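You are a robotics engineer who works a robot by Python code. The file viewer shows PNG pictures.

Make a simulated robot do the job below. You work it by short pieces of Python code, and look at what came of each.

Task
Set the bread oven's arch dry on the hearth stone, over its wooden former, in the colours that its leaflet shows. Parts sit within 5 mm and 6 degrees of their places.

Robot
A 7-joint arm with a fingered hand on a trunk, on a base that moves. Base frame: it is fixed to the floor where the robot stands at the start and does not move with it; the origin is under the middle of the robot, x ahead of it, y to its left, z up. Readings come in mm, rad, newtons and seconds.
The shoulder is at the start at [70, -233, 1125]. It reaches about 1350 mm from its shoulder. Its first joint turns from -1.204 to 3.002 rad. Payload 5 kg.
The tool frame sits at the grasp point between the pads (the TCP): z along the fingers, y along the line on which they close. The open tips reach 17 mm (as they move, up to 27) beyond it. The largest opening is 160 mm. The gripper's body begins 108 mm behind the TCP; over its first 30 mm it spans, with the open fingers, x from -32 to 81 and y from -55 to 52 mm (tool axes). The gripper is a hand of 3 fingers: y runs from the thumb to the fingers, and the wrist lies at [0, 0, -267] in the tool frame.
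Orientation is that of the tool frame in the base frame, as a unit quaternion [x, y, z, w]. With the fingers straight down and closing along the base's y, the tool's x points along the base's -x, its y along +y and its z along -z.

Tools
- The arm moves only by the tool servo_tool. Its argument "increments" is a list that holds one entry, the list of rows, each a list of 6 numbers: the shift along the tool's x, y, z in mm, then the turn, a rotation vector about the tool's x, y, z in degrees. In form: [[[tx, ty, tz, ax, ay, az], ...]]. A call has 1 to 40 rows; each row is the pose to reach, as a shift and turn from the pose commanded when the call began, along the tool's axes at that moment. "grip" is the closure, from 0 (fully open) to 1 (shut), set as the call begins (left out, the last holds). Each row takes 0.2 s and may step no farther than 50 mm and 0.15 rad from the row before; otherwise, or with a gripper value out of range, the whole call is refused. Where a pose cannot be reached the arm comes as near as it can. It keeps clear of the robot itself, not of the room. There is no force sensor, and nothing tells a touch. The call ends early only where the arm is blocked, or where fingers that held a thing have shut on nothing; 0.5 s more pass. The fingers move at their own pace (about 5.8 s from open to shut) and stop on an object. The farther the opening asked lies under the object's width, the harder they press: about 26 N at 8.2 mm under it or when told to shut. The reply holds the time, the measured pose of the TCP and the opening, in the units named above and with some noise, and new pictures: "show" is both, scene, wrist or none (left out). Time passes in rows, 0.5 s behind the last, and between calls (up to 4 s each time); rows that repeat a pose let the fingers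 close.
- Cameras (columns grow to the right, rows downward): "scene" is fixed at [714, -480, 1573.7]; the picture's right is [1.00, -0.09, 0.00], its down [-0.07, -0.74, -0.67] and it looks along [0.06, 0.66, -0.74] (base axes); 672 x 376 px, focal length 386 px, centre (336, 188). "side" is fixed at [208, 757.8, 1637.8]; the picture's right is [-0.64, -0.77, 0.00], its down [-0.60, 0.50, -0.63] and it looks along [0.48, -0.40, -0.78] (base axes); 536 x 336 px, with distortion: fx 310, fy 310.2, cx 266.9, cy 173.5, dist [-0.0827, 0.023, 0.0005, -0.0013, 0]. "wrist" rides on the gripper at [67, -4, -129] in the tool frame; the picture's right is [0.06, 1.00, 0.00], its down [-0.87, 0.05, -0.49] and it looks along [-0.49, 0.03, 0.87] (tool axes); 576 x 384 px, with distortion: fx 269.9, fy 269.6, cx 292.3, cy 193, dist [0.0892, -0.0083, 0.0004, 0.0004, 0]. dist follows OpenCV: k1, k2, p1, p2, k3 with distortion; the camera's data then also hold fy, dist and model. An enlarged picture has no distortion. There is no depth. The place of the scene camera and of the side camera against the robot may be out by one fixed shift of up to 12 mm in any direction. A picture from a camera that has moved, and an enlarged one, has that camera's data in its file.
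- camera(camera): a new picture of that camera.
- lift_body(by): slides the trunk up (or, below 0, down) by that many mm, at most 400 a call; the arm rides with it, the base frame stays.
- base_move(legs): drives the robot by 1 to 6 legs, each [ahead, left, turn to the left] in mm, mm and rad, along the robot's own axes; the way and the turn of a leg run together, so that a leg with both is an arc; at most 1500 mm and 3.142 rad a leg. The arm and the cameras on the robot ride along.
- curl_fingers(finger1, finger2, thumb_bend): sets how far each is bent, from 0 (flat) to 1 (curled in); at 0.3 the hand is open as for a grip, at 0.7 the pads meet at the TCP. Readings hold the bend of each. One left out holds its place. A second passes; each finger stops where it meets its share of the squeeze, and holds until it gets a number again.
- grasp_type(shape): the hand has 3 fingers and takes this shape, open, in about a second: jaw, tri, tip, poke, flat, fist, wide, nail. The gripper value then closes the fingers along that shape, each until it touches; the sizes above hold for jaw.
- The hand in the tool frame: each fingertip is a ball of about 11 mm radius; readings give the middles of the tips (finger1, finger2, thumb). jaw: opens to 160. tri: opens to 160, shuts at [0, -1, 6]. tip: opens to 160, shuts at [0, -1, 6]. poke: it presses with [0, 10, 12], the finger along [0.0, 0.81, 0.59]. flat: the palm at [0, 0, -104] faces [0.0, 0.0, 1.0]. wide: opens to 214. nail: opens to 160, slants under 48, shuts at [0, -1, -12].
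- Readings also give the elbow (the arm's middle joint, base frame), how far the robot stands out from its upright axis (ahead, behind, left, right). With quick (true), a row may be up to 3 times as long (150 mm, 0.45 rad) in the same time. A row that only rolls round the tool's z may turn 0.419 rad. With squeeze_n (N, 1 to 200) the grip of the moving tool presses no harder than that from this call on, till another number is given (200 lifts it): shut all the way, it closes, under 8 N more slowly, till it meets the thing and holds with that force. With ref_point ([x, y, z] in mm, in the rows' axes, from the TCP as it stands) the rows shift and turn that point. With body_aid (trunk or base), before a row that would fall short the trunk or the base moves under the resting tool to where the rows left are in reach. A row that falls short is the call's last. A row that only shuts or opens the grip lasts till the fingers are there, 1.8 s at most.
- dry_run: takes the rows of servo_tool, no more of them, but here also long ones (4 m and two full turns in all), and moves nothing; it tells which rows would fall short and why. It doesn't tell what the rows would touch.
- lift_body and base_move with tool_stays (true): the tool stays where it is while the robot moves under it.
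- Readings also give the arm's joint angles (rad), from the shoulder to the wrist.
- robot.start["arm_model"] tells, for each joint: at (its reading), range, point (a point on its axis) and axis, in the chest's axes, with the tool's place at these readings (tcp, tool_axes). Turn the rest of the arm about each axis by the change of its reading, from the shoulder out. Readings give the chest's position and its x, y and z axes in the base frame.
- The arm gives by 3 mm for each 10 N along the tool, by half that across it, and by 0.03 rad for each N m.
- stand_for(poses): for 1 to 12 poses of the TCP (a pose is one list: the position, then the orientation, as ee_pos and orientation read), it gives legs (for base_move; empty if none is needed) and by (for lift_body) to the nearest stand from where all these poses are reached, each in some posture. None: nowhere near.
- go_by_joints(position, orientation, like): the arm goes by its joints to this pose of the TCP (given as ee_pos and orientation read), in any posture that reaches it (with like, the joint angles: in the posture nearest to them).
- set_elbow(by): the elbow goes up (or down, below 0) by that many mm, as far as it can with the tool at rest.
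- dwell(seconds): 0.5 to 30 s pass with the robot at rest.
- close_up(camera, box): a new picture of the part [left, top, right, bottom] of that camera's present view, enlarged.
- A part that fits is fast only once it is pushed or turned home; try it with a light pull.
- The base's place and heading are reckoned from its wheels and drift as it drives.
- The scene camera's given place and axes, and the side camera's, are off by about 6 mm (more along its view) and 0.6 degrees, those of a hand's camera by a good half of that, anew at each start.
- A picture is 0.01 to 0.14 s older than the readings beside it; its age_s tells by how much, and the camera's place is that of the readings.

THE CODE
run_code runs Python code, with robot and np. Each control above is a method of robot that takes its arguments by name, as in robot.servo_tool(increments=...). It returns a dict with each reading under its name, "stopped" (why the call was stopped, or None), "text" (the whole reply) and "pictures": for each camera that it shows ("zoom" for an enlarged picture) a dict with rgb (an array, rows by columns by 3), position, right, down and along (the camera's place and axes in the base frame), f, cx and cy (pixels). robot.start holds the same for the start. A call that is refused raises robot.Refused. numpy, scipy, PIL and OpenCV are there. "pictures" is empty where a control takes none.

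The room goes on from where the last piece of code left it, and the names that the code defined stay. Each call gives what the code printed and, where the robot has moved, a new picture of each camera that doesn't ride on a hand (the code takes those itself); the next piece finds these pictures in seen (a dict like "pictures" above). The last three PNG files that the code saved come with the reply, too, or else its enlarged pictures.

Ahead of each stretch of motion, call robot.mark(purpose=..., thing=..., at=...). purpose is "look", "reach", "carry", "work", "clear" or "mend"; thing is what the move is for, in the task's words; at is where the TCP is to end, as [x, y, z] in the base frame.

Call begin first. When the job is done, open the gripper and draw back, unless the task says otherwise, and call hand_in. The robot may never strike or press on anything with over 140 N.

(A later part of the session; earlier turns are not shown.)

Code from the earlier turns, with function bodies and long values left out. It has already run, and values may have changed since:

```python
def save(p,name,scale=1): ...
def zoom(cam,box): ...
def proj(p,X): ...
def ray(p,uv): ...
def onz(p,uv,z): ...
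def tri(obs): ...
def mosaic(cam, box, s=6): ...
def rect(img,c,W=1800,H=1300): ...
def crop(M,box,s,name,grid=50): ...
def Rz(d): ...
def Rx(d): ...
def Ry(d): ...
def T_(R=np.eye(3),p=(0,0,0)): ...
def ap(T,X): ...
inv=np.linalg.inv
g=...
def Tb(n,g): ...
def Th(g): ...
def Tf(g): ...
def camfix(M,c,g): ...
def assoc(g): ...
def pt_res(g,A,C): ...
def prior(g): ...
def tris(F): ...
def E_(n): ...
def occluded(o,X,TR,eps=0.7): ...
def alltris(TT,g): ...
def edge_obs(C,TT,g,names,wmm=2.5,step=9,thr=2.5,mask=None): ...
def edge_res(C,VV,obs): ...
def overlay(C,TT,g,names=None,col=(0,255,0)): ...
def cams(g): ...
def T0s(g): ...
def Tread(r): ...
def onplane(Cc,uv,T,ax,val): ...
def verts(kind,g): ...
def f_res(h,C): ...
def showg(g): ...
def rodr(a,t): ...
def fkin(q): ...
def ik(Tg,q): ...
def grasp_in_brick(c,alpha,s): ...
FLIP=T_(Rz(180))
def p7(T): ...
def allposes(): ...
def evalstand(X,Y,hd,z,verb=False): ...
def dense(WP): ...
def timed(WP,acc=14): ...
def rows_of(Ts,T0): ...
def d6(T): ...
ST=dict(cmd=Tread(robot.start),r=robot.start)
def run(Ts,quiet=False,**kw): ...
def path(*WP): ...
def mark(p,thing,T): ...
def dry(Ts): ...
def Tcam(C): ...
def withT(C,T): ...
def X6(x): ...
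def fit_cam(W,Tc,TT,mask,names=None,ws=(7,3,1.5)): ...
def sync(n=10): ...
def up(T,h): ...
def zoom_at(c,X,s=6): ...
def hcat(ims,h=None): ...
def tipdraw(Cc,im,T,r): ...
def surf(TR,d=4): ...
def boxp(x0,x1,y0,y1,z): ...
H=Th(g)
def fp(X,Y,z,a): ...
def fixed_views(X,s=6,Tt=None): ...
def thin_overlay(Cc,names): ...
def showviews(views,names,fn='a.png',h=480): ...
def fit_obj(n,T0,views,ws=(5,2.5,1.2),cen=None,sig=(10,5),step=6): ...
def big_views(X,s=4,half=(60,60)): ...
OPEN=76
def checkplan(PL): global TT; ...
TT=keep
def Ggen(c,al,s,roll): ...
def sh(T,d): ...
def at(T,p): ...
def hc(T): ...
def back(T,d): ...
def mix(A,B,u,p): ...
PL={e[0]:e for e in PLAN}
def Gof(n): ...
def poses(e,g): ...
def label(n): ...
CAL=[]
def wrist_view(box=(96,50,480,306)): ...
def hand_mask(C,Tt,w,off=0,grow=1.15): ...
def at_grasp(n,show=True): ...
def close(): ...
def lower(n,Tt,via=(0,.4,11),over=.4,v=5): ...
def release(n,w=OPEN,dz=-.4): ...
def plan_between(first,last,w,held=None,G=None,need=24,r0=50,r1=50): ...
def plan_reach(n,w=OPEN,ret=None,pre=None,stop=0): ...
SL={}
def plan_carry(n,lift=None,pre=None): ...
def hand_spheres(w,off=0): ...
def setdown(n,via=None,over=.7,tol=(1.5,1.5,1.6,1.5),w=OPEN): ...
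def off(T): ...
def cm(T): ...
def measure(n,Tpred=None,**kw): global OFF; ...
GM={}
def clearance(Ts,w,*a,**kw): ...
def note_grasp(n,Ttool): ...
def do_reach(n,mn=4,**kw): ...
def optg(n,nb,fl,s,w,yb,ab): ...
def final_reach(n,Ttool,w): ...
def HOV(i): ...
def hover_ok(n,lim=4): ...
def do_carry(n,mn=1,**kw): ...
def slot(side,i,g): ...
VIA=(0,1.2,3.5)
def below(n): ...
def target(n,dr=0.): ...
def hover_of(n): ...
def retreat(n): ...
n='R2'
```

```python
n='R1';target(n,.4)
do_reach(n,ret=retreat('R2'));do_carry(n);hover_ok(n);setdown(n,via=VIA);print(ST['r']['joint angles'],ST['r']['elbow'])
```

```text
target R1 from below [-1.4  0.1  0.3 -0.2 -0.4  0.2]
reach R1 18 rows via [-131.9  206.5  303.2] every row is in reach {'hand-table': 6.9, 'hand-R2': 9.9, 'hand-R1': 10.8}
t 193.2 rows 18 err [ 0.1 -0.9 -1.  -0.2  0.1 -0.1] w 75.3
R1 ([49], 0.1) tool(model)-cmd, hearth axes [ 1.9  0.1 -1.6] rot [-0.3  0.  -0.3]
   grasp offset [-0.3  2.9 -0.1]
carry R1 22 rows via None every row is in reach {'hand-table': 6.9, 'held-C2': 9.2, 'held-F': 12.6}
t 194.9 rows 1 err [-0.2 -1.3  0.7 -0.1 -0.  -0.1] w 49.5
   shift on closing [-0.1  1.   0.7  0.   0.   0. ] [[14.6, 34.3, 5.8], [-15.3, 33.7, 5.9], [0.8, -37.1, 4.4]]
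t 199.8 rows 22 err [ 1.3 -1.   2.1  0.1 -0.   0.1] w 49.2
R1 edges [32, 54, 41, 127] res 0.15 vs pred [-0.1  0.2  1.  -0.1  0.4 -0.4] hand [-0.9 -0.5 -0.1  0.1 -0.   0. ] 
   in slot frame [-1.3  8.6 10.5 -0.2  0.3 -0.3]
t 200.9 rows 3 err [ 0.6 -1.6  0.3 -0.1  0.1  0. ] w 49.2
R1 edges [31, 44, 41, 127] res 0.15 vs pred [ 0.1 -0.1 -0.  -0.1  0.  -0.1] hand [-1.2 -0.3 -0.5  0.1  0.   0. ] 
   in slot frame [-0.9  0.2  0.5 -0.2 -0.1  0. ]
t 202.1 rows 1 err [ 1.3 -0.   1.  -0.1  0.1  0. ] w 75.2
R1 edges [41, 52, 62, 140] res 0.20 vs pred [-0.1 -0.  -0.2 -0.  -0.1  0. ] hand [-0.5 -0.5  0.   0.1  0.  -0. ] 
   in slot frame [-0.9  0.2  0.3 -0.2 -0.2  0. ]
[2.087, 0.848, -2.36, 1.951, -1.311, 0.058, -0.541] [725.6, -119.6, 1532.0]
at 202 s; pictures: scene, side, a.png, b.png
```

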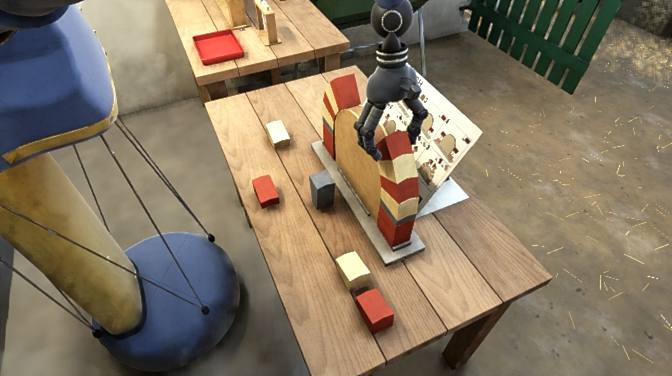

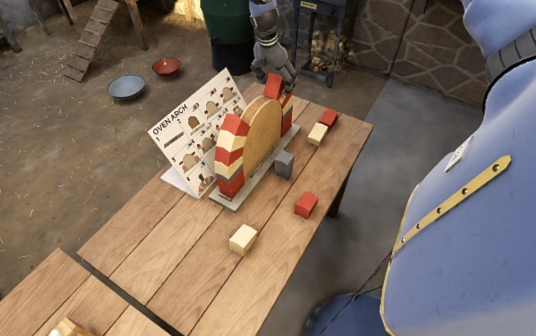

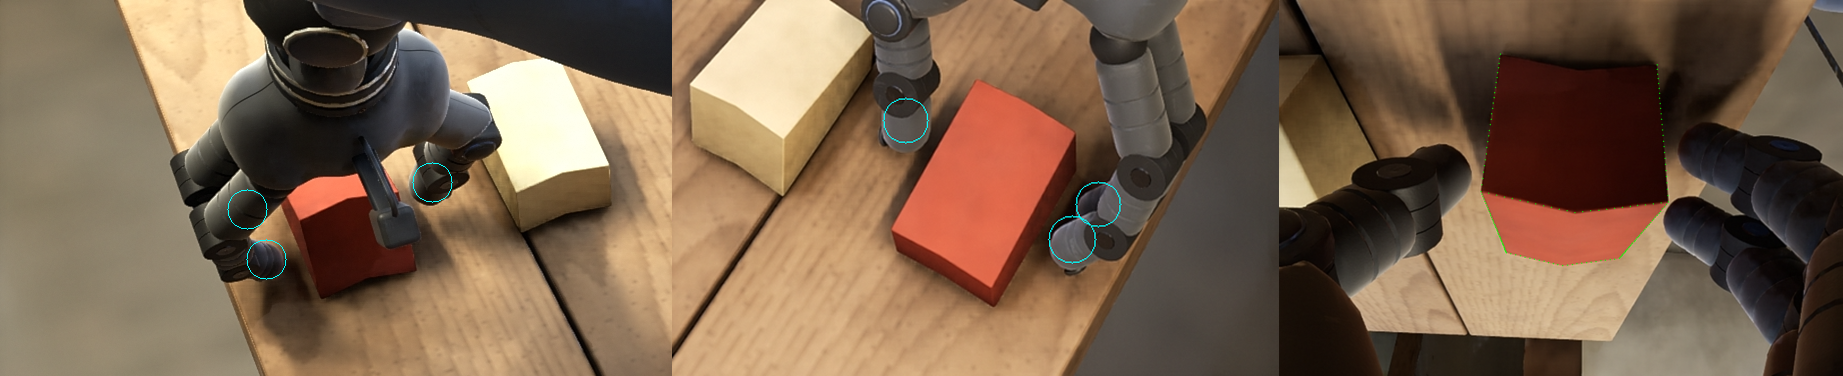

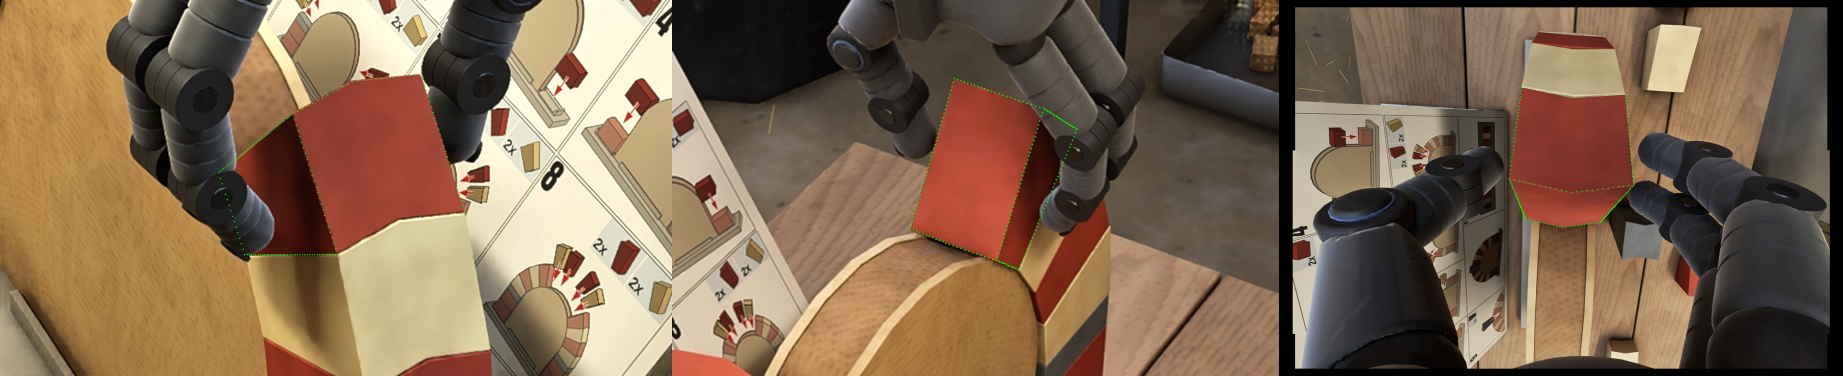

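```python
for m_ in('C6','C4','R3','R6'):
    SL[m_]=slot(PL[m_][1],PL[m_][2],g);hv,pr,b=hover_of(m_);sg=1 if PL[m_][1]=='L' else -1
    print(m_,dry([sh(pr,(-125,sg*8,10)),pr,hv,b,up(b,95),sh(b,(-100,0,95))]))
b=cm(slot('L',9,g)@Gof('K'));print('K',dry([sh(b,(-120,0,110)),up(b,110),b]))
TT['F'],q=fit_obj('F',TT['F'],big_views(ap(H,(0,0,125)),6,(65,75)),ws=(2,1.2));print(q,d6(inv(H)@TT['F']@FLIP))
```

```text
C6 every row is in reach
C4 every row is in reach
R3 every row is in reach
R6 every row is in reach
K every row is in reach
([105, 151], 0.16) [ 0.8  0.1  0.4  0.1 -0.1  0.1]
at 202 s; pictures: scene, side, 980_zoom.png, 981_zoom.png, 982_zoom.png
```

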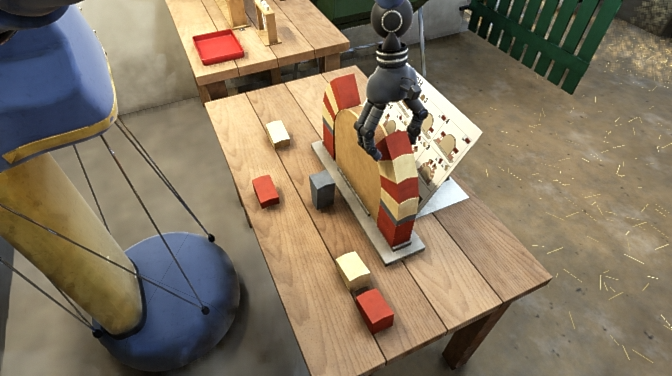

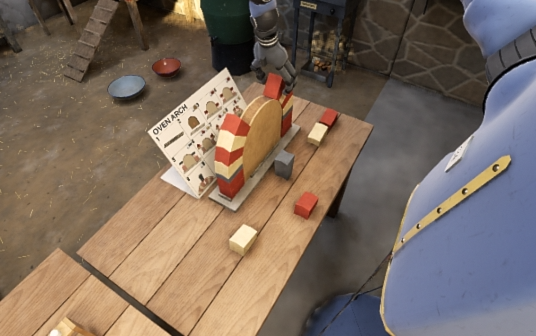

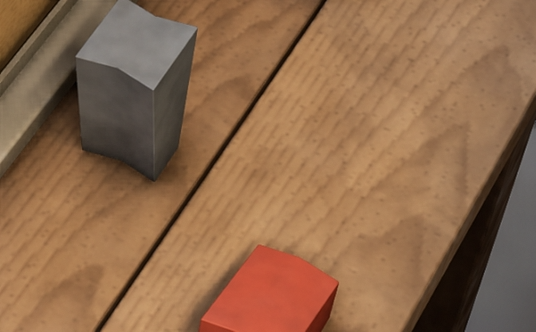

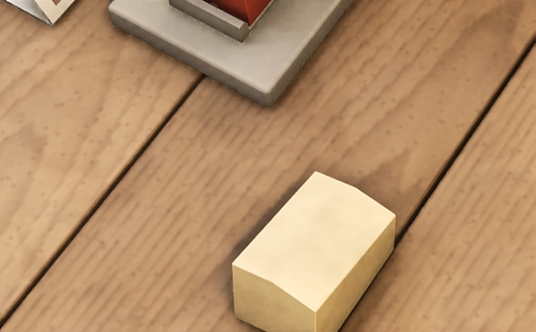

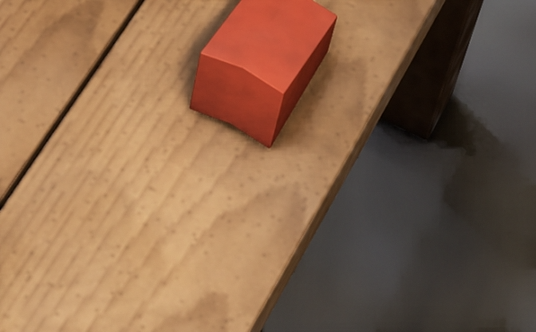

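```python
n='C6';target(n,.3)
do_reach(n,ret=retreat('R1'));do_carry(n,mn=4);hover_ok(n);setdown(n,via=(0,2,3))
```

```text
target C6 from below [-1.1  0.5  0.2 -0.2 -0.2  0.1]
reach C6 17 rows via [-115.6 -195.9  351.5] every row is in reach {'hand-table': 6.0, 'hand-R1': 10.7, 'hand-C6': 10.8}
t 206.2 rows 17 err [ 2.1  0.1  0.9 -0.2  0.   0.2] w 75.3
C6 ([49], 0.22) tool(model)-cmd, hearth axes [ 3.2 -1.6 -3. ] rot [-0.2 -0.1  0.3]
   grasp offset [ 0.   2.1 -1.6]
carry C6 17 rows via [-119.3 -126.6  378.9] every row is in reach {'hand-table': 5.8, 'held-R1': 7.8, 'held-F': 11.6}
t 208.3 rows 1 err [ 2.2 -0.   1.2 -0.1 -0.   0.3] w 48.9
   shift on closing [ 1.   0.6  0.5 -0.   0.1  0. ] [[14.7, 34.2, 6.3], [-14.3, 34.0, 6.2], [-0.2, -35.8, 3.9]]
t 212.5 rows 17 err [ 1.5 -0.1  0.4 -0.3 -0.1  0. ] w 48.7
C6 edges [50, 50, 42, 91] res 0.21 vs pred [ 1.5 -0.8  1.3  0.2  0.  -0. ] hand [-1.1  0.5 -0.5 -0.1 -0.2 -0. ] 
   in slot frame [ 0.6  7.6 10.7  0.1 -0.1 -0. ]
t 213.5 rows 3 err [ 1.1 -0.6 -0.8 -0.4  0.   0.1] w 48.9
C6 edges [44, 46, 42, 92] res 0.23 vs pred [-0.4  0.5  0.   0.2 -0.  -0. ] hand [-1.   0.1 -1.3 -0.1 -0.1  0. ] 
   in slot frame [-1.3  0.9  0.4  0.1 -0.1  0. ]
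t 214.7 rows 1 err [ 0.8 -0.5  0.3 -0.2  0.1  0. ] w 75.2
C6 edges [47, 53, 62, 104] res 0.24 vs pred [-0.1 -0.7 -0.4  0.  -0.4 -0. ] hand [-0.4 -0.1 -0.6 -0.1 -0.1  0. ] 
   in slot frame [-1.2  0.2  0.1  0.1 -0.5 -0. ]
at 215 s; pictures: scene, side, a.png, b.png
```

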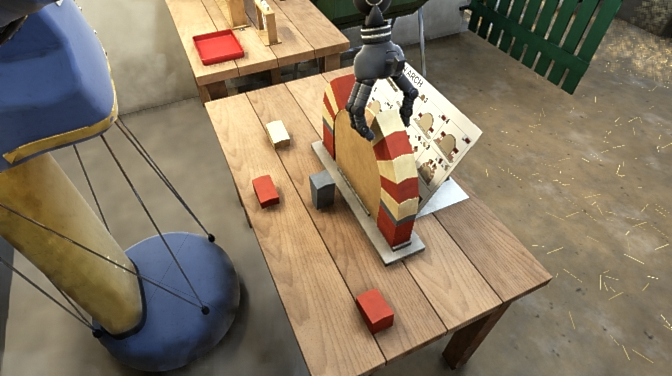

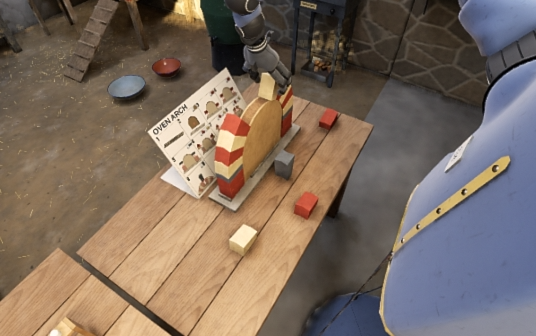

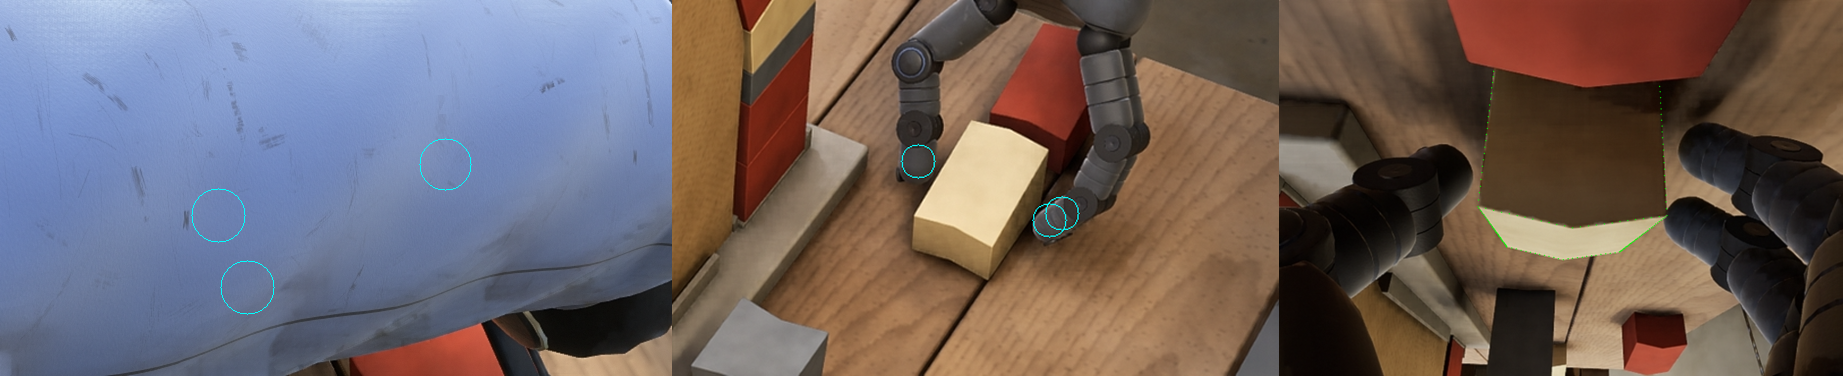

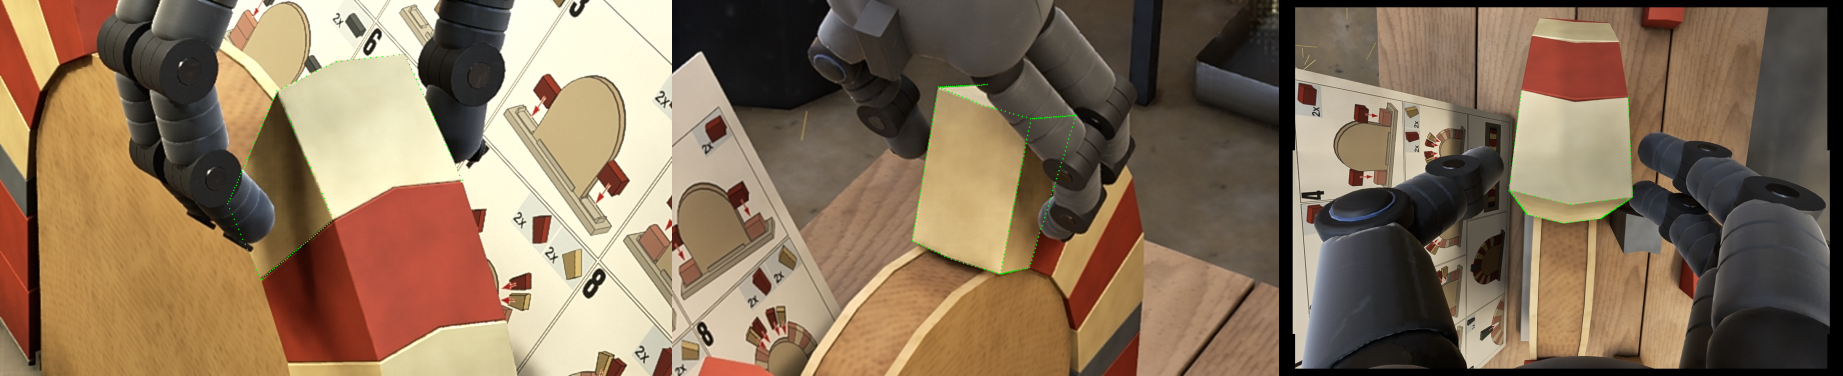

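```python
n='C4';target(n,.3)
do_reach(n,ret=retreat('C6'));do_carry(n,mn=4);hover_ok(n);setdown(n,via=(0,2,3))
```

```text
target C4 from below [ 1.  -0.2  0.4  0.3  0.2 -0.1]
reach C4 22 rows via [-157.8   25.2  354.7] every row is in reach {'hand-table': 6.9, 'hand-C6': 9.8, 'hand-C4': 10.9, 'hand-R1': 14.1}
t 220.2 rows 22 err [-0.1 -1.4  1.2 -0.2 -0.1  0.1] w 75.3
C4 ([39], 0.14) tool(model)-cmd, hearth axes [ 2.4  4.2 -2.8] rot [-0.2 -0.1 -0.1]
   grasp offset [ 0.5  1.2 -1.4]
carry C4 18 rows via [-118.6  146.5  378.5] every row is in reach {'hand-table': 6.8, 'held-R2': 8.1, 'held-F': 10.5}
t 221.9 rows 1 err [-0.5 -1.3  1.8 -0.2 -0.1  0.1] w 49.2
   shift on closing [-0.5  0.2  0.1 -0.1 -0.2  0.2] [[15.3, 34.6, 6.4], [-15.5, 35.3, 5.1], [-0.3, -36.4, 4.1]]
t 226.6 rows 18 err [ 0.4 -1.  -1.2  0.3  0.1  0.1] w 49.3
C4 edges [33, 55, 35, 7] res 0.18 vs pred [-0.6 -1.2  0.8  0.5 -0.6  0.5] hand [ 1.5 -0.3 -0.   0.   0.1 -0.1] 
   in slot frame [ 0.5  7.2 10.4  0.6 -0.5  0.5]
t 227.5 rows 3 err [ 0.5 -0.6 -0.1  0.2 -0.2  0.2] w 49.3
C4 edges [32, 46, 35, 28] res 0.15 vs pred [-0.4  1.3 -0.1 -0.1 -0.2 -0.1] hand [ 0.8 -0.  -0.6  0.2 -0.5  0. ] 
   in slot frame [ 0.5  1.5  0.5  0.  -0.1 -0.2]
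t 228.6 rows 1 err [ 0.3 -0.5  0.3  0.3 -0.3  0.1] w 74.3
C4 edges [39, 45, 48, 28] res 0.17 vs pred [ 0.3 -1.4 -0.1  0.1  0.3  0.4] hand [ 0.5 -0.3  0.5  0.2 -0.5  0. ] 
   in slot frame [0.7 0.2 0.4 0.2 0.3 0.2]
at 229 s; pictures: scene, side, a.png, b.png
```

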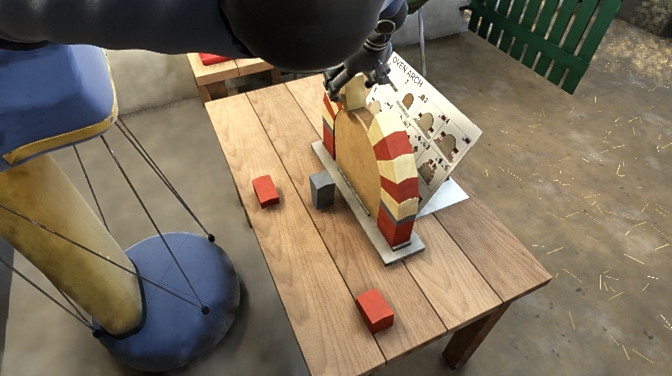

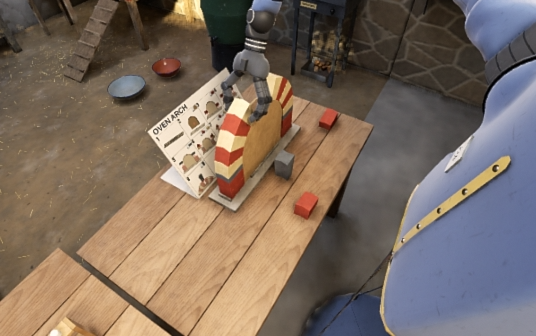

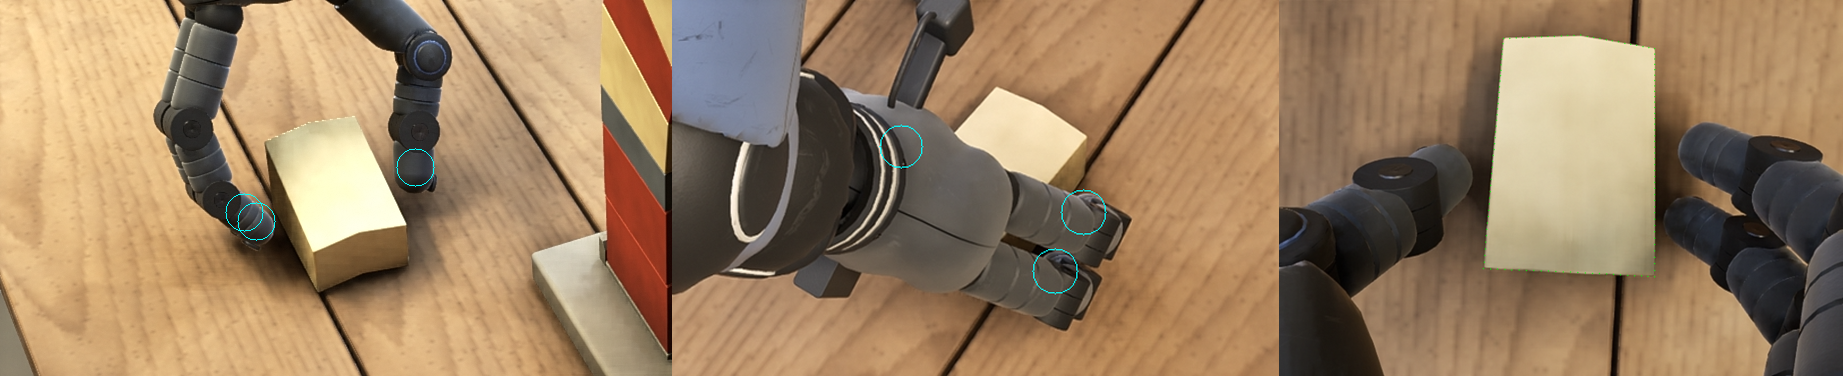

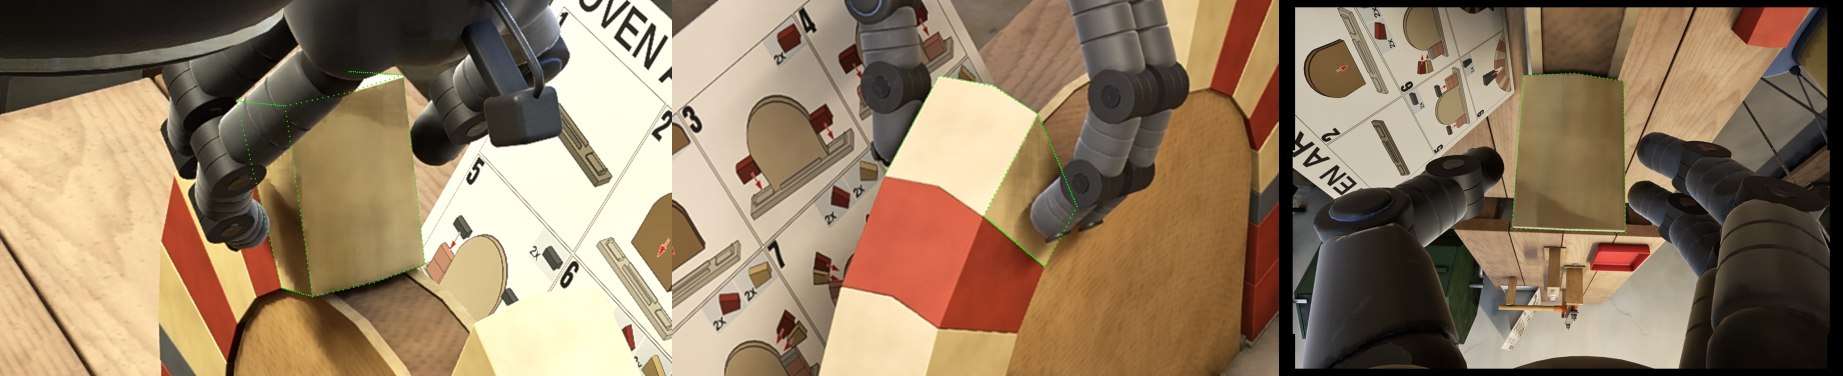

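```python
n='R3';target(n,0.)
do_reach(n,ret=retreat('C4'));do_carry(n,mn=3.5);hover_ok(n);setdown(n,via=(0,2.5,3))
```

```text
target R3 from below [0.9 0.1 0.3 0.2 0.3 0.1]
reach R3 19 rows via [-132.4  110.7  366.9] every row is in reach {'hand-table': 6.1, 'hand-C4': 10.0, 'hand-R3': 10.9, 'hand-R2': 15.5}
t 232.7 rows 19 err [-0.2 -0.7  0.7 -0.  -0.1 -0. ] w 75.1
R3 ([55], 0.17) tool(model)-cmd, hearth axes [ 2.6  4.4 -0.8] rot [ 0.3 -0.4  0. ]
   grasp offset [0.4 2.8 0.9]
Traceback (most recent call last):
  File "code61", line 2, in <module>
    do_reach(n,ret=retreat('C4'));do_carry(n,mn=3.5);hover_ok(n);setdown(n,via=(0,2.5,3))
                                  ~~~~~~~~^^^^^^^^^^
  File "code45", line 9, in do_carry
    Ts,c,d=plan_carry(n,**kw);assert c>=mn and d.startswith('every row'),'check'
           ~~~~~~~~~~^^^^^^^^
  File "code34", line 11, in plan_carry
    Ts,p=plan_between(lift or [(up(c0,90),28,45)],pre+[(hv,16,0)],52,n,G,need=20,r0=70,r1=45)
         ~~~~~~~~~~~~^^^^^^^^^^^^^^^^^^^^^^^^^^^^^^^^^^^^^^^^^^^^^^^^^^^^^^^^^^^^^^^^^^^^^^^^
  File "code32", line 18, in plan_between
    raise RuntimeError(f'no path {best}')
RuntimeError: no path (19.8, {'held-C4': 19.8}, array([-132.9,   80.3,  383.6]))
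at 233 s; pictures: scene, side, a.png
```

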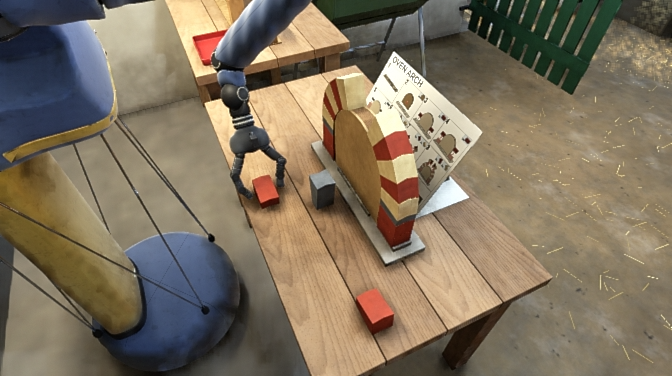

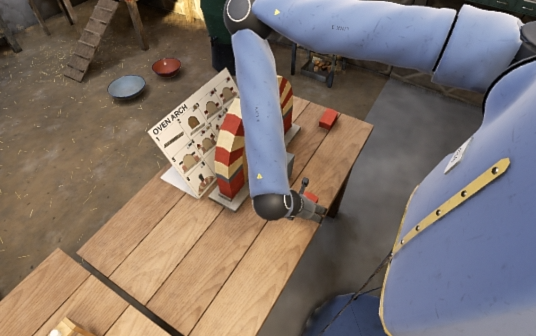

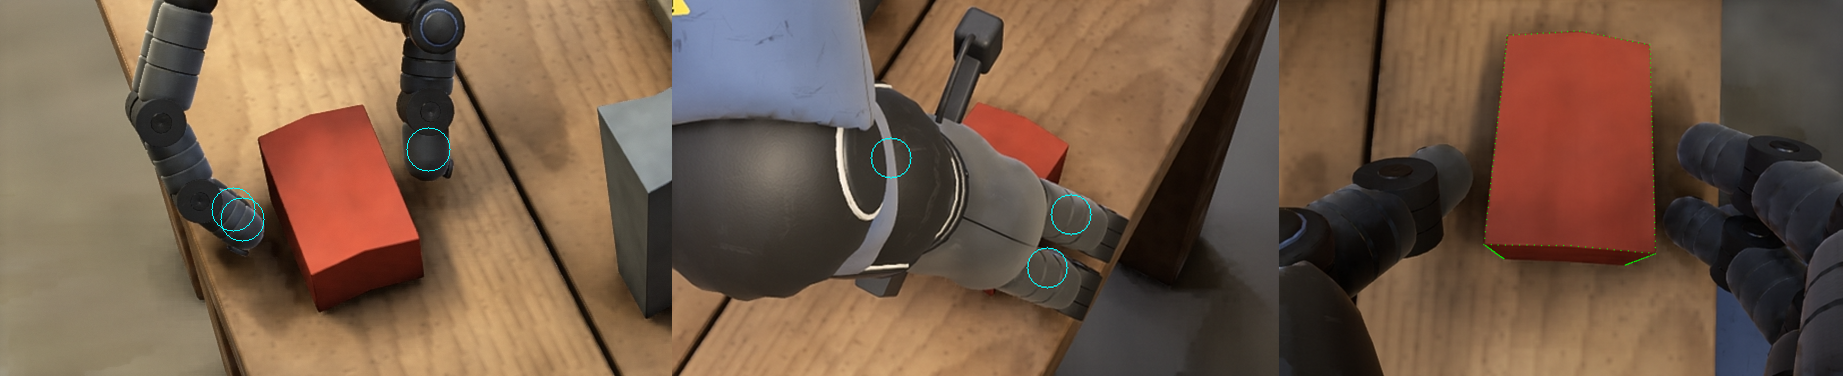

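```python
P8=(0,100,40)
def hover_of(n):
    S=SL[n];G=GM.get(n,Gof(n));return cm(S@T_(p=HOV(8))@G),cm(S@T_(p=P8)@G),cm(S@G)
do_carry(n,mn=3.5);hover_ok(n);setdown(n,via=(0,2.5,3))
```

```text
carry R3 19 rows via [-107.8   53.6  346.2] every row is in reach {'hand-table': 6.2, 'held-C4': 10.3, 'held-F': 12.3}
t 234.5 rows 1 err [-0.2 -0.3  0.7 -0.  -0.3  0.1] w 49.4
   shift on closing [-0.2  0.1 -0.3 -0.3 -0.  -0.1] [[15.2, 34.2, 5.9], [-14.6, 34.4, 6.0], [0.9, -36.1, 5.1]]
t 239.0 rows 19 err [ 0.9 -0.4 -0.8 -0.2  0.   0. ] w 49.1
R3 edges [31, 51, 53, 6] res 0.17 vs pred [-1.8 -1.1  0.5 -0.1  0.1 -0. ] hand [1.  1.  0.3 0.2 0.  0. ] 
   in slot frame [-1.   6.8 10.1 -0.   0.2  0.1]
t 240.0 rows 3 err [ 0.9 -1.4  1.1 -0.3  0.2  0. ] w 49.1
R3 edges [31, 46, 53, 6] res 0.17 vs pred [ 1.1  0.6  0.1  0.   0.1 -0.2] hand [ 1.  -0.2 -0.9  0.1 -0.1  0.1] 
   in slot frame [ 1.8  0.6  0.6  0.1  0.2 -0.1]
t 241.1 rows 1 err [ 0.3 -0.3  1.2 -0.2  0.   0.1] w 74.5
R3 edges [37, 50, 69, 12] res 0.21 vs pred [-0.7 -0.6 -0.4 -0.  -0.2  0.3] hand [ 1.   0.   0.2  0.  -0.1  0.1] 
   in slot frame [1.1 0.  0.2 0.1 0.  0.2]
at 241 s; pictures: scene, side, b.png
```

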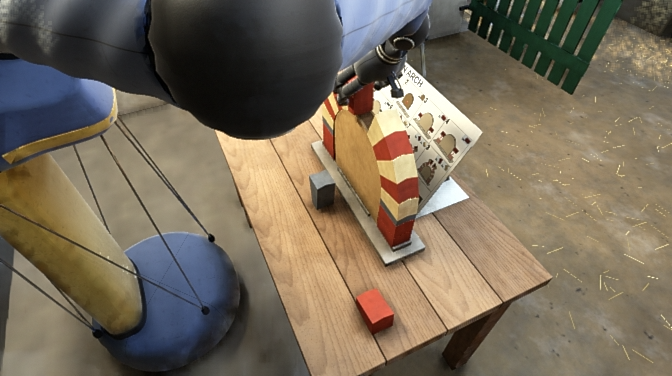

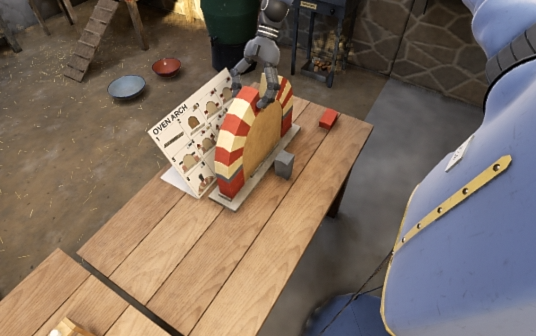

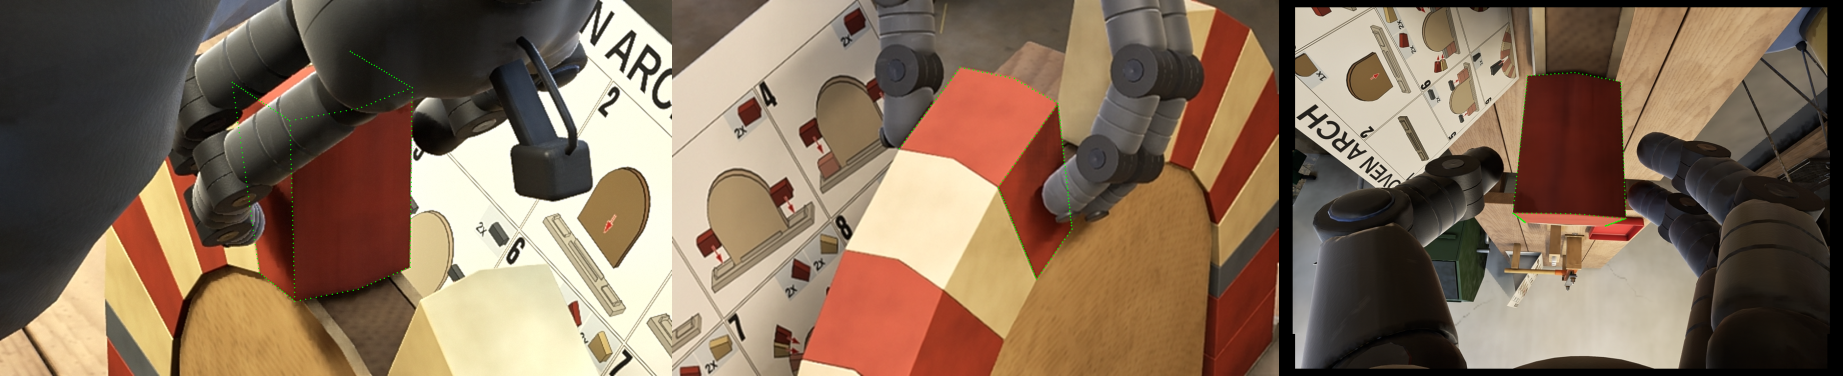

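```python
n='R6';target(n,.1);P8=(0,105,38)
do_reach(n,ret=[(sh(ST['cmd'],(0,-35,92)),30,28)])
def plan_carry(n,lift=None,pre=None):
    c0=ST['cmd'];G=GM[n];hv,pr,b=hover_of(n)
    Ts,p=plan_between(lift or [(up(c0,90),28,45)],(pre or [(pr,44,30)])+[(hv,16,0)],52,n,G,need=20,r0=70,r1=75)
    c=clearance([c0]+Ts,52,n,G,head=20,lim=20);d=dry(Ts);print('carry',n,len(Ts),'rows via',p,d,c)
    return Ts,(min(c.values()) if c else 99),d
do_carry(n,mn=3);hover_ok(n)
```

```text
target R6 from below [-1.6  0.1  0.   0.1 -0.5  0.1]
reach R6 22 rows via [-77.9 -95.9 453.6] every row is in reach {'hand-table': 5.6, 'hand-R3': 9.5, 'hand-R6': 10.9, 'hand-C4': 15.7}
t 245.9 rows 22 err [-0.8 -0.   0.4  0.  -0.  -0. ] w 75.0
R6 ([38], 0.11) tool(model)-cmd, hearth axes [ 3.3 -2.5 -0.3] rot [ 0.8 -4.8 -0.2]
   grasp offset [0.2 2.3 1.2]
carry R6 21 rows via [ -78.9 -118.5  419. ] every row is in reach {'hand-table': 5.8, 'held-C6': 9.4, 'held-F': 9.4, 'hand-C6': 18.2}
t 247.6 rows 1 err [-0.6 -0.4  0.7  0.  -0.   0.1] w 48.6
   shift on closing [ 0.  -1.5 -0.2  0.1  0.1 -0.6] [[14.8, 34.1, 6.3], [-14.6, 33.8, 6.4], [-0.4, -35.9, 4.8]]
t 253.0 rows 21 err [-0.2 -0.2  0.1  0.  -0.3  0.1] w 47.9
R6 edges [45, 22, 43, 90] res 0.26 vs pred [ 1.1 -0.5  5.1  0.3 -0.1 -0.4] hand [-2.1  0.6 -1.9  0.2 -0.3  0.1] 
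   in slot frame [-0.1  7.7 14.4  0.3 -0.3 -0.3]
Traceback (most recent call last):
  File "code63", line 8, in <module>
    do_carry(n,mn=3);hover_ok(n)
                     ~~~~~~~~^^^
  File "code45", line 7, in hover_ok
    d=d6(inv(SL[n])@TT[n]);assert abs(d[:3]-HOV(PL[n][2])).max()<lim and abs(d[3:]).max()<2.5,d
                                  ^^^^^^^^^^^^^^^^^^^^^^^^^^^^^^^^^^^^^^^^^^^^^^^^^^^^^^^^^^^
AssertionError: [ 1.1  7.6 14.1  0.3 -0.1 -0.4]
at 253 s; pictures: scene, side, a.png, b.png
```

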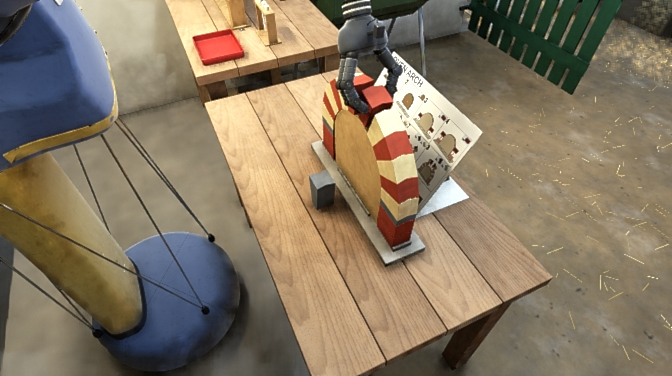

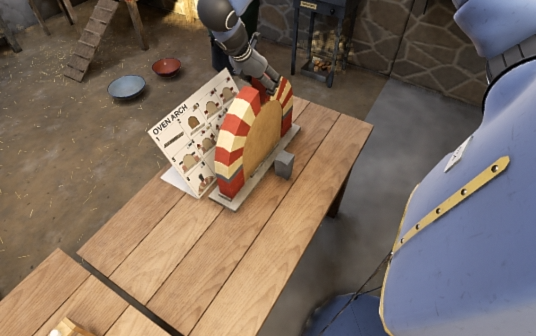

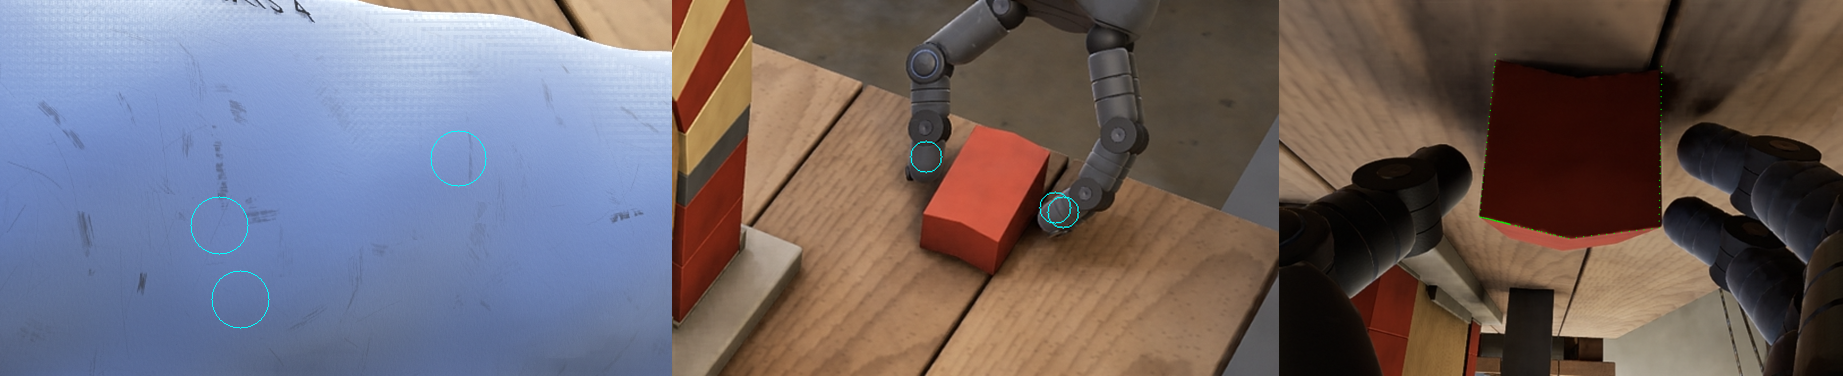

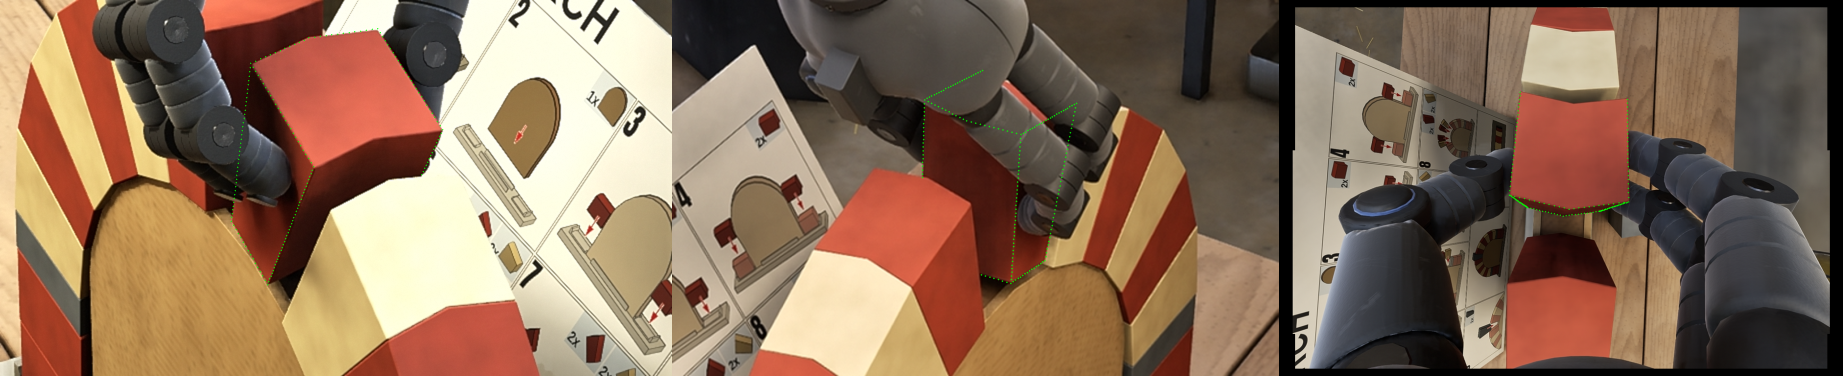

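```python
CAL[:]=[c for c in CAL if c[0]!='R6']
Told=TT[n];measure(n,Told,ws=(2.5,1.5,1.1));assert abs(d6(inv(Told)@TT[n])).max()<1
setdown(n,via=(0,2.5,3))
```

```text
R6 edges [43, 22, 43, 90] res 0.26 vs pred [-0. -0. -0.  0. -0. -0.] hand [-1.9  0.5 -1.8  0.2 -0.3  0.1] 
   in slot frame [-0.1  7.7 14.3  0.3 -0.3 -0.4]
t 254.0 rows 3 err [-0.5 -0.9  0.2 -0.2 -0.2 -0. ] w 47.9
R6 edges [43, 22, 43, 90] res 0.31 vs pred [-0.4 -0.   0.1  0.1  0.   0.2] hand [-2.4  0.1 -2.1  0.  -0.2 -0.1] 
   in slot frame [-1.6  0.1  0.3  0.1 -0.2  0.3]
t 255.2 rows 1 err [-1.1 -0.6 -0.7  0.  -0.2 -0.1] w 75.3
R6 edges [49, 24, 63, 107] res 0.28 vs pred [ 0.2 -0.1 -0.1 -0.  -0.2 -0.4] hand [-1.7 -0.2 -1.   0.1 -0.3 -0.1] 
   in slot frame [-1.3  0.1  0.2  0.1 -0.3 -0.1]
at 255 s; pictures: scene, side, b.png
```

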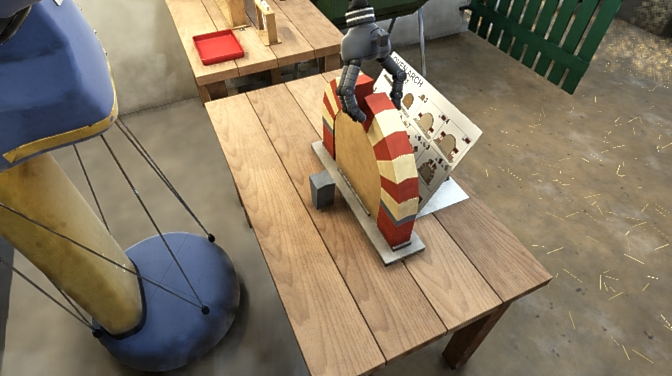

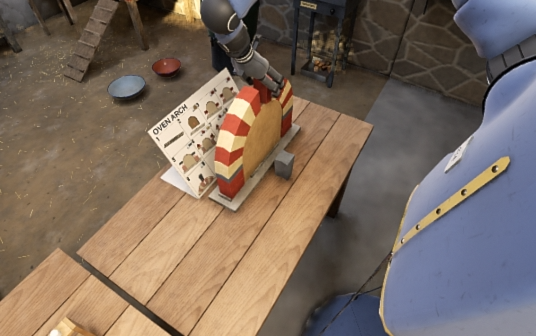

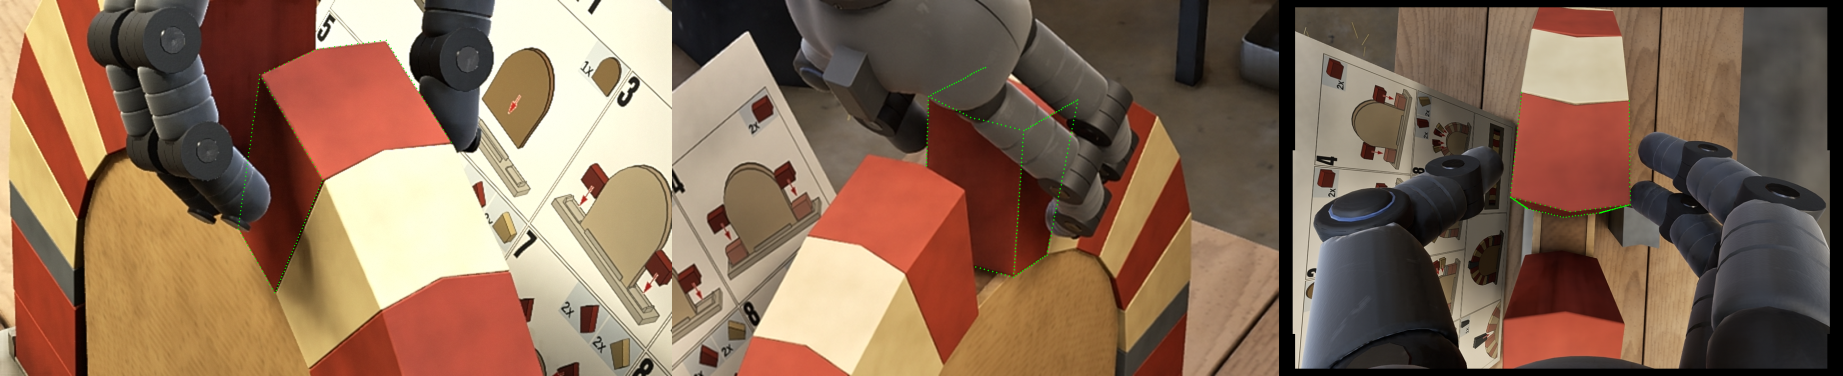

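```python
n='K';PL[n]=('K','L',9,0,0,(-2.5,0,82),-3)
a=cm(poses(PL[n],g)[0]);c0=ST['cmd']
Ts=path((sh(c0,(0,28,92)),30,28),(mix(c0,a,.6,(-165,5,405)),46,70),(sh(a,(-32,0,95)),46,40),(sh(a,(-2,0,52)),26,14),(a,14,0))
c=clearance([c0]+Ts,OPEN,lim=30);print(len(Ts),dry(Ts),c)
print([ (np.round(hc(T)).tolist(),clearance([T],OPEN,lim=22)) for T in Ts])
VL=ap(inv(H)@TT['R3'],verts('V',g));VR=ap(inv(H)@TT['R6'],verts('V',g));print(VL[[3,11,2,10]],VR[[11,3,10,2]])
```

```text
19 every row is in reach {'hand-K': 7.6, 'hand-R6': 9.9, 'hand-C6': 13.6, 'hand-F': 13.9, 'hand-R3': 29.9}
[([-1.0, -40.0, 326.0], {'hand-R6': 9.9, 'hand-C6': 17.0}), ([-1.0, -33.0, 347.0], {'hand-R6': 10.2}), ([-1.0, -25.0, 374.0], {'hand-R6': 16.2}), ([-8.0, -16.0, 402.0], {}), ([-48.0, -9.0, 408.0], {}), ([-91.0, -4.0, 407.0], {}), ([-133.0, 1.0, 398.0], {}), ([-159.0, 5.0, 365.0], {}), ([-162.0, 7.0, 322.0], {}), ([-161.0, 8.0, 279.0], {}), ([-159.0, 9.0, 235.0], {}), ([-157.0, 10.0, 192.0], {}), ([-150.0, 10.0, 159.0], {}), ([-137.0, 10.0, 136.0], {}), ([-127.0, 10.0, 116.0], {'hand-F': 16.3, 'hand-K': 18.2}), ([-126.0, 10.0, 101.0], {'hand-K': 9.4, 'hand-F': 15.0}), ([-126.0, 10.0, 88.0], {'hand-K': 7.8, 'hand-F': 14.6}), ([-125.0, 10.0, 75.0], {'hand-K': 8.3, 'hand-F': 14.1}), ([-125.0, 10.0, 69.0], {'hand-K': 8.5, 'hand-F': 13.9})]
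[[-25.6  17.1 264.8]
 [ 28.2  17.2 264.9]
 [-25.9  26.9 344.7]
 [ 28.   27.  344.8]] [[-25.3 -17.1 264.9]
 [ 28.5 -17.4 264.9]
 [-25.4 -26.8 344.8]
 [ 28.5 -27.1 344.8]]
at 255 s; pictures: scene, side
```

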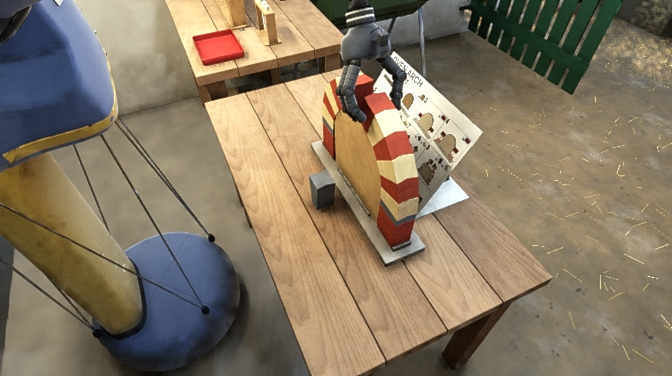

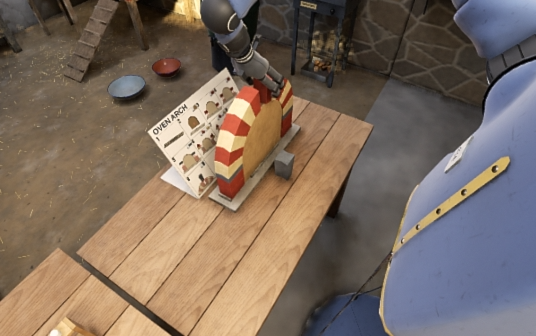

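```python
mark('reach',label(n),a);run(Ts);Ttool=at_grasp(n)
dT=d6(inv(T_(p=off(ST['cmd']))@ST['cmd'])@Ttool);print(dT)
if abs(dT[3:]).max()>1.5: CAL.pop();Ttool=T_(p=off(ST['cmd']))@ST['cmd']
note_grasp(n,Ttool)
SL[n]=H@T_(p=(1.3,0,265.1));G=GM[n];c0=ST['cmd'];b=cm(SL[n]@G)
Ts=path((sh(c0,(-22,0,70)),26,30),(sh(b,(-150,0,118)),46,95),(up(b,122),44,24),(up(b,56),18,0))
c=clearance([c0]+Ts,52,n,G,head=20,lim=25);d=dry(Ts);print(len(Ts),d,c);assert min(c.values())>4.5 and d.startswith('every')
r=close();assert 45<r['gripper_width']<53;print(r['fingertips'])
Z,m=wrist_view();Tq,q=fit_obj(n,TT[n],fixed_views(TT[n][:3,3]+[0,0,55]),sig=(4,3));dd=d6(inv(TT[n])@Tq);print('shift on closing',q,dd)
```

```text
t 259.5 rows 19 err [-0.1 -1.5  0.6 -0.2  0.  -0. ] w 75.7
K ([66], 0.16) tool(model)-cmd, hearth axes [ 3.1  1.9 -0.6] rot [-0.3 -0.1 -0.4]
[-0.3 -0.3 -0.6 -0.3 -0.1 -0.4]
   grasp offset [0.3 0.3 0.6]
18 every row is in reach {'held-R6': 7.2, 'held-R3': 7.4, 'hand-F': 18.7, 'held-table': 22.6}
t 261.4 rows 1 err [-0.4 -1.1  1.9 -0.3 -0.1 -0. ] w 49.4
[[14.9, 31.3, 5.7], [-15.8, 30.6, 5.2], [0.4, -39.0, 4.2]]
shift on closing ([55, 60], 0.18) [-0.3 -0.1 -0.2 -0.1  0.1 -0.2]
at 261 s; pictures: scene, side, a.png
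```

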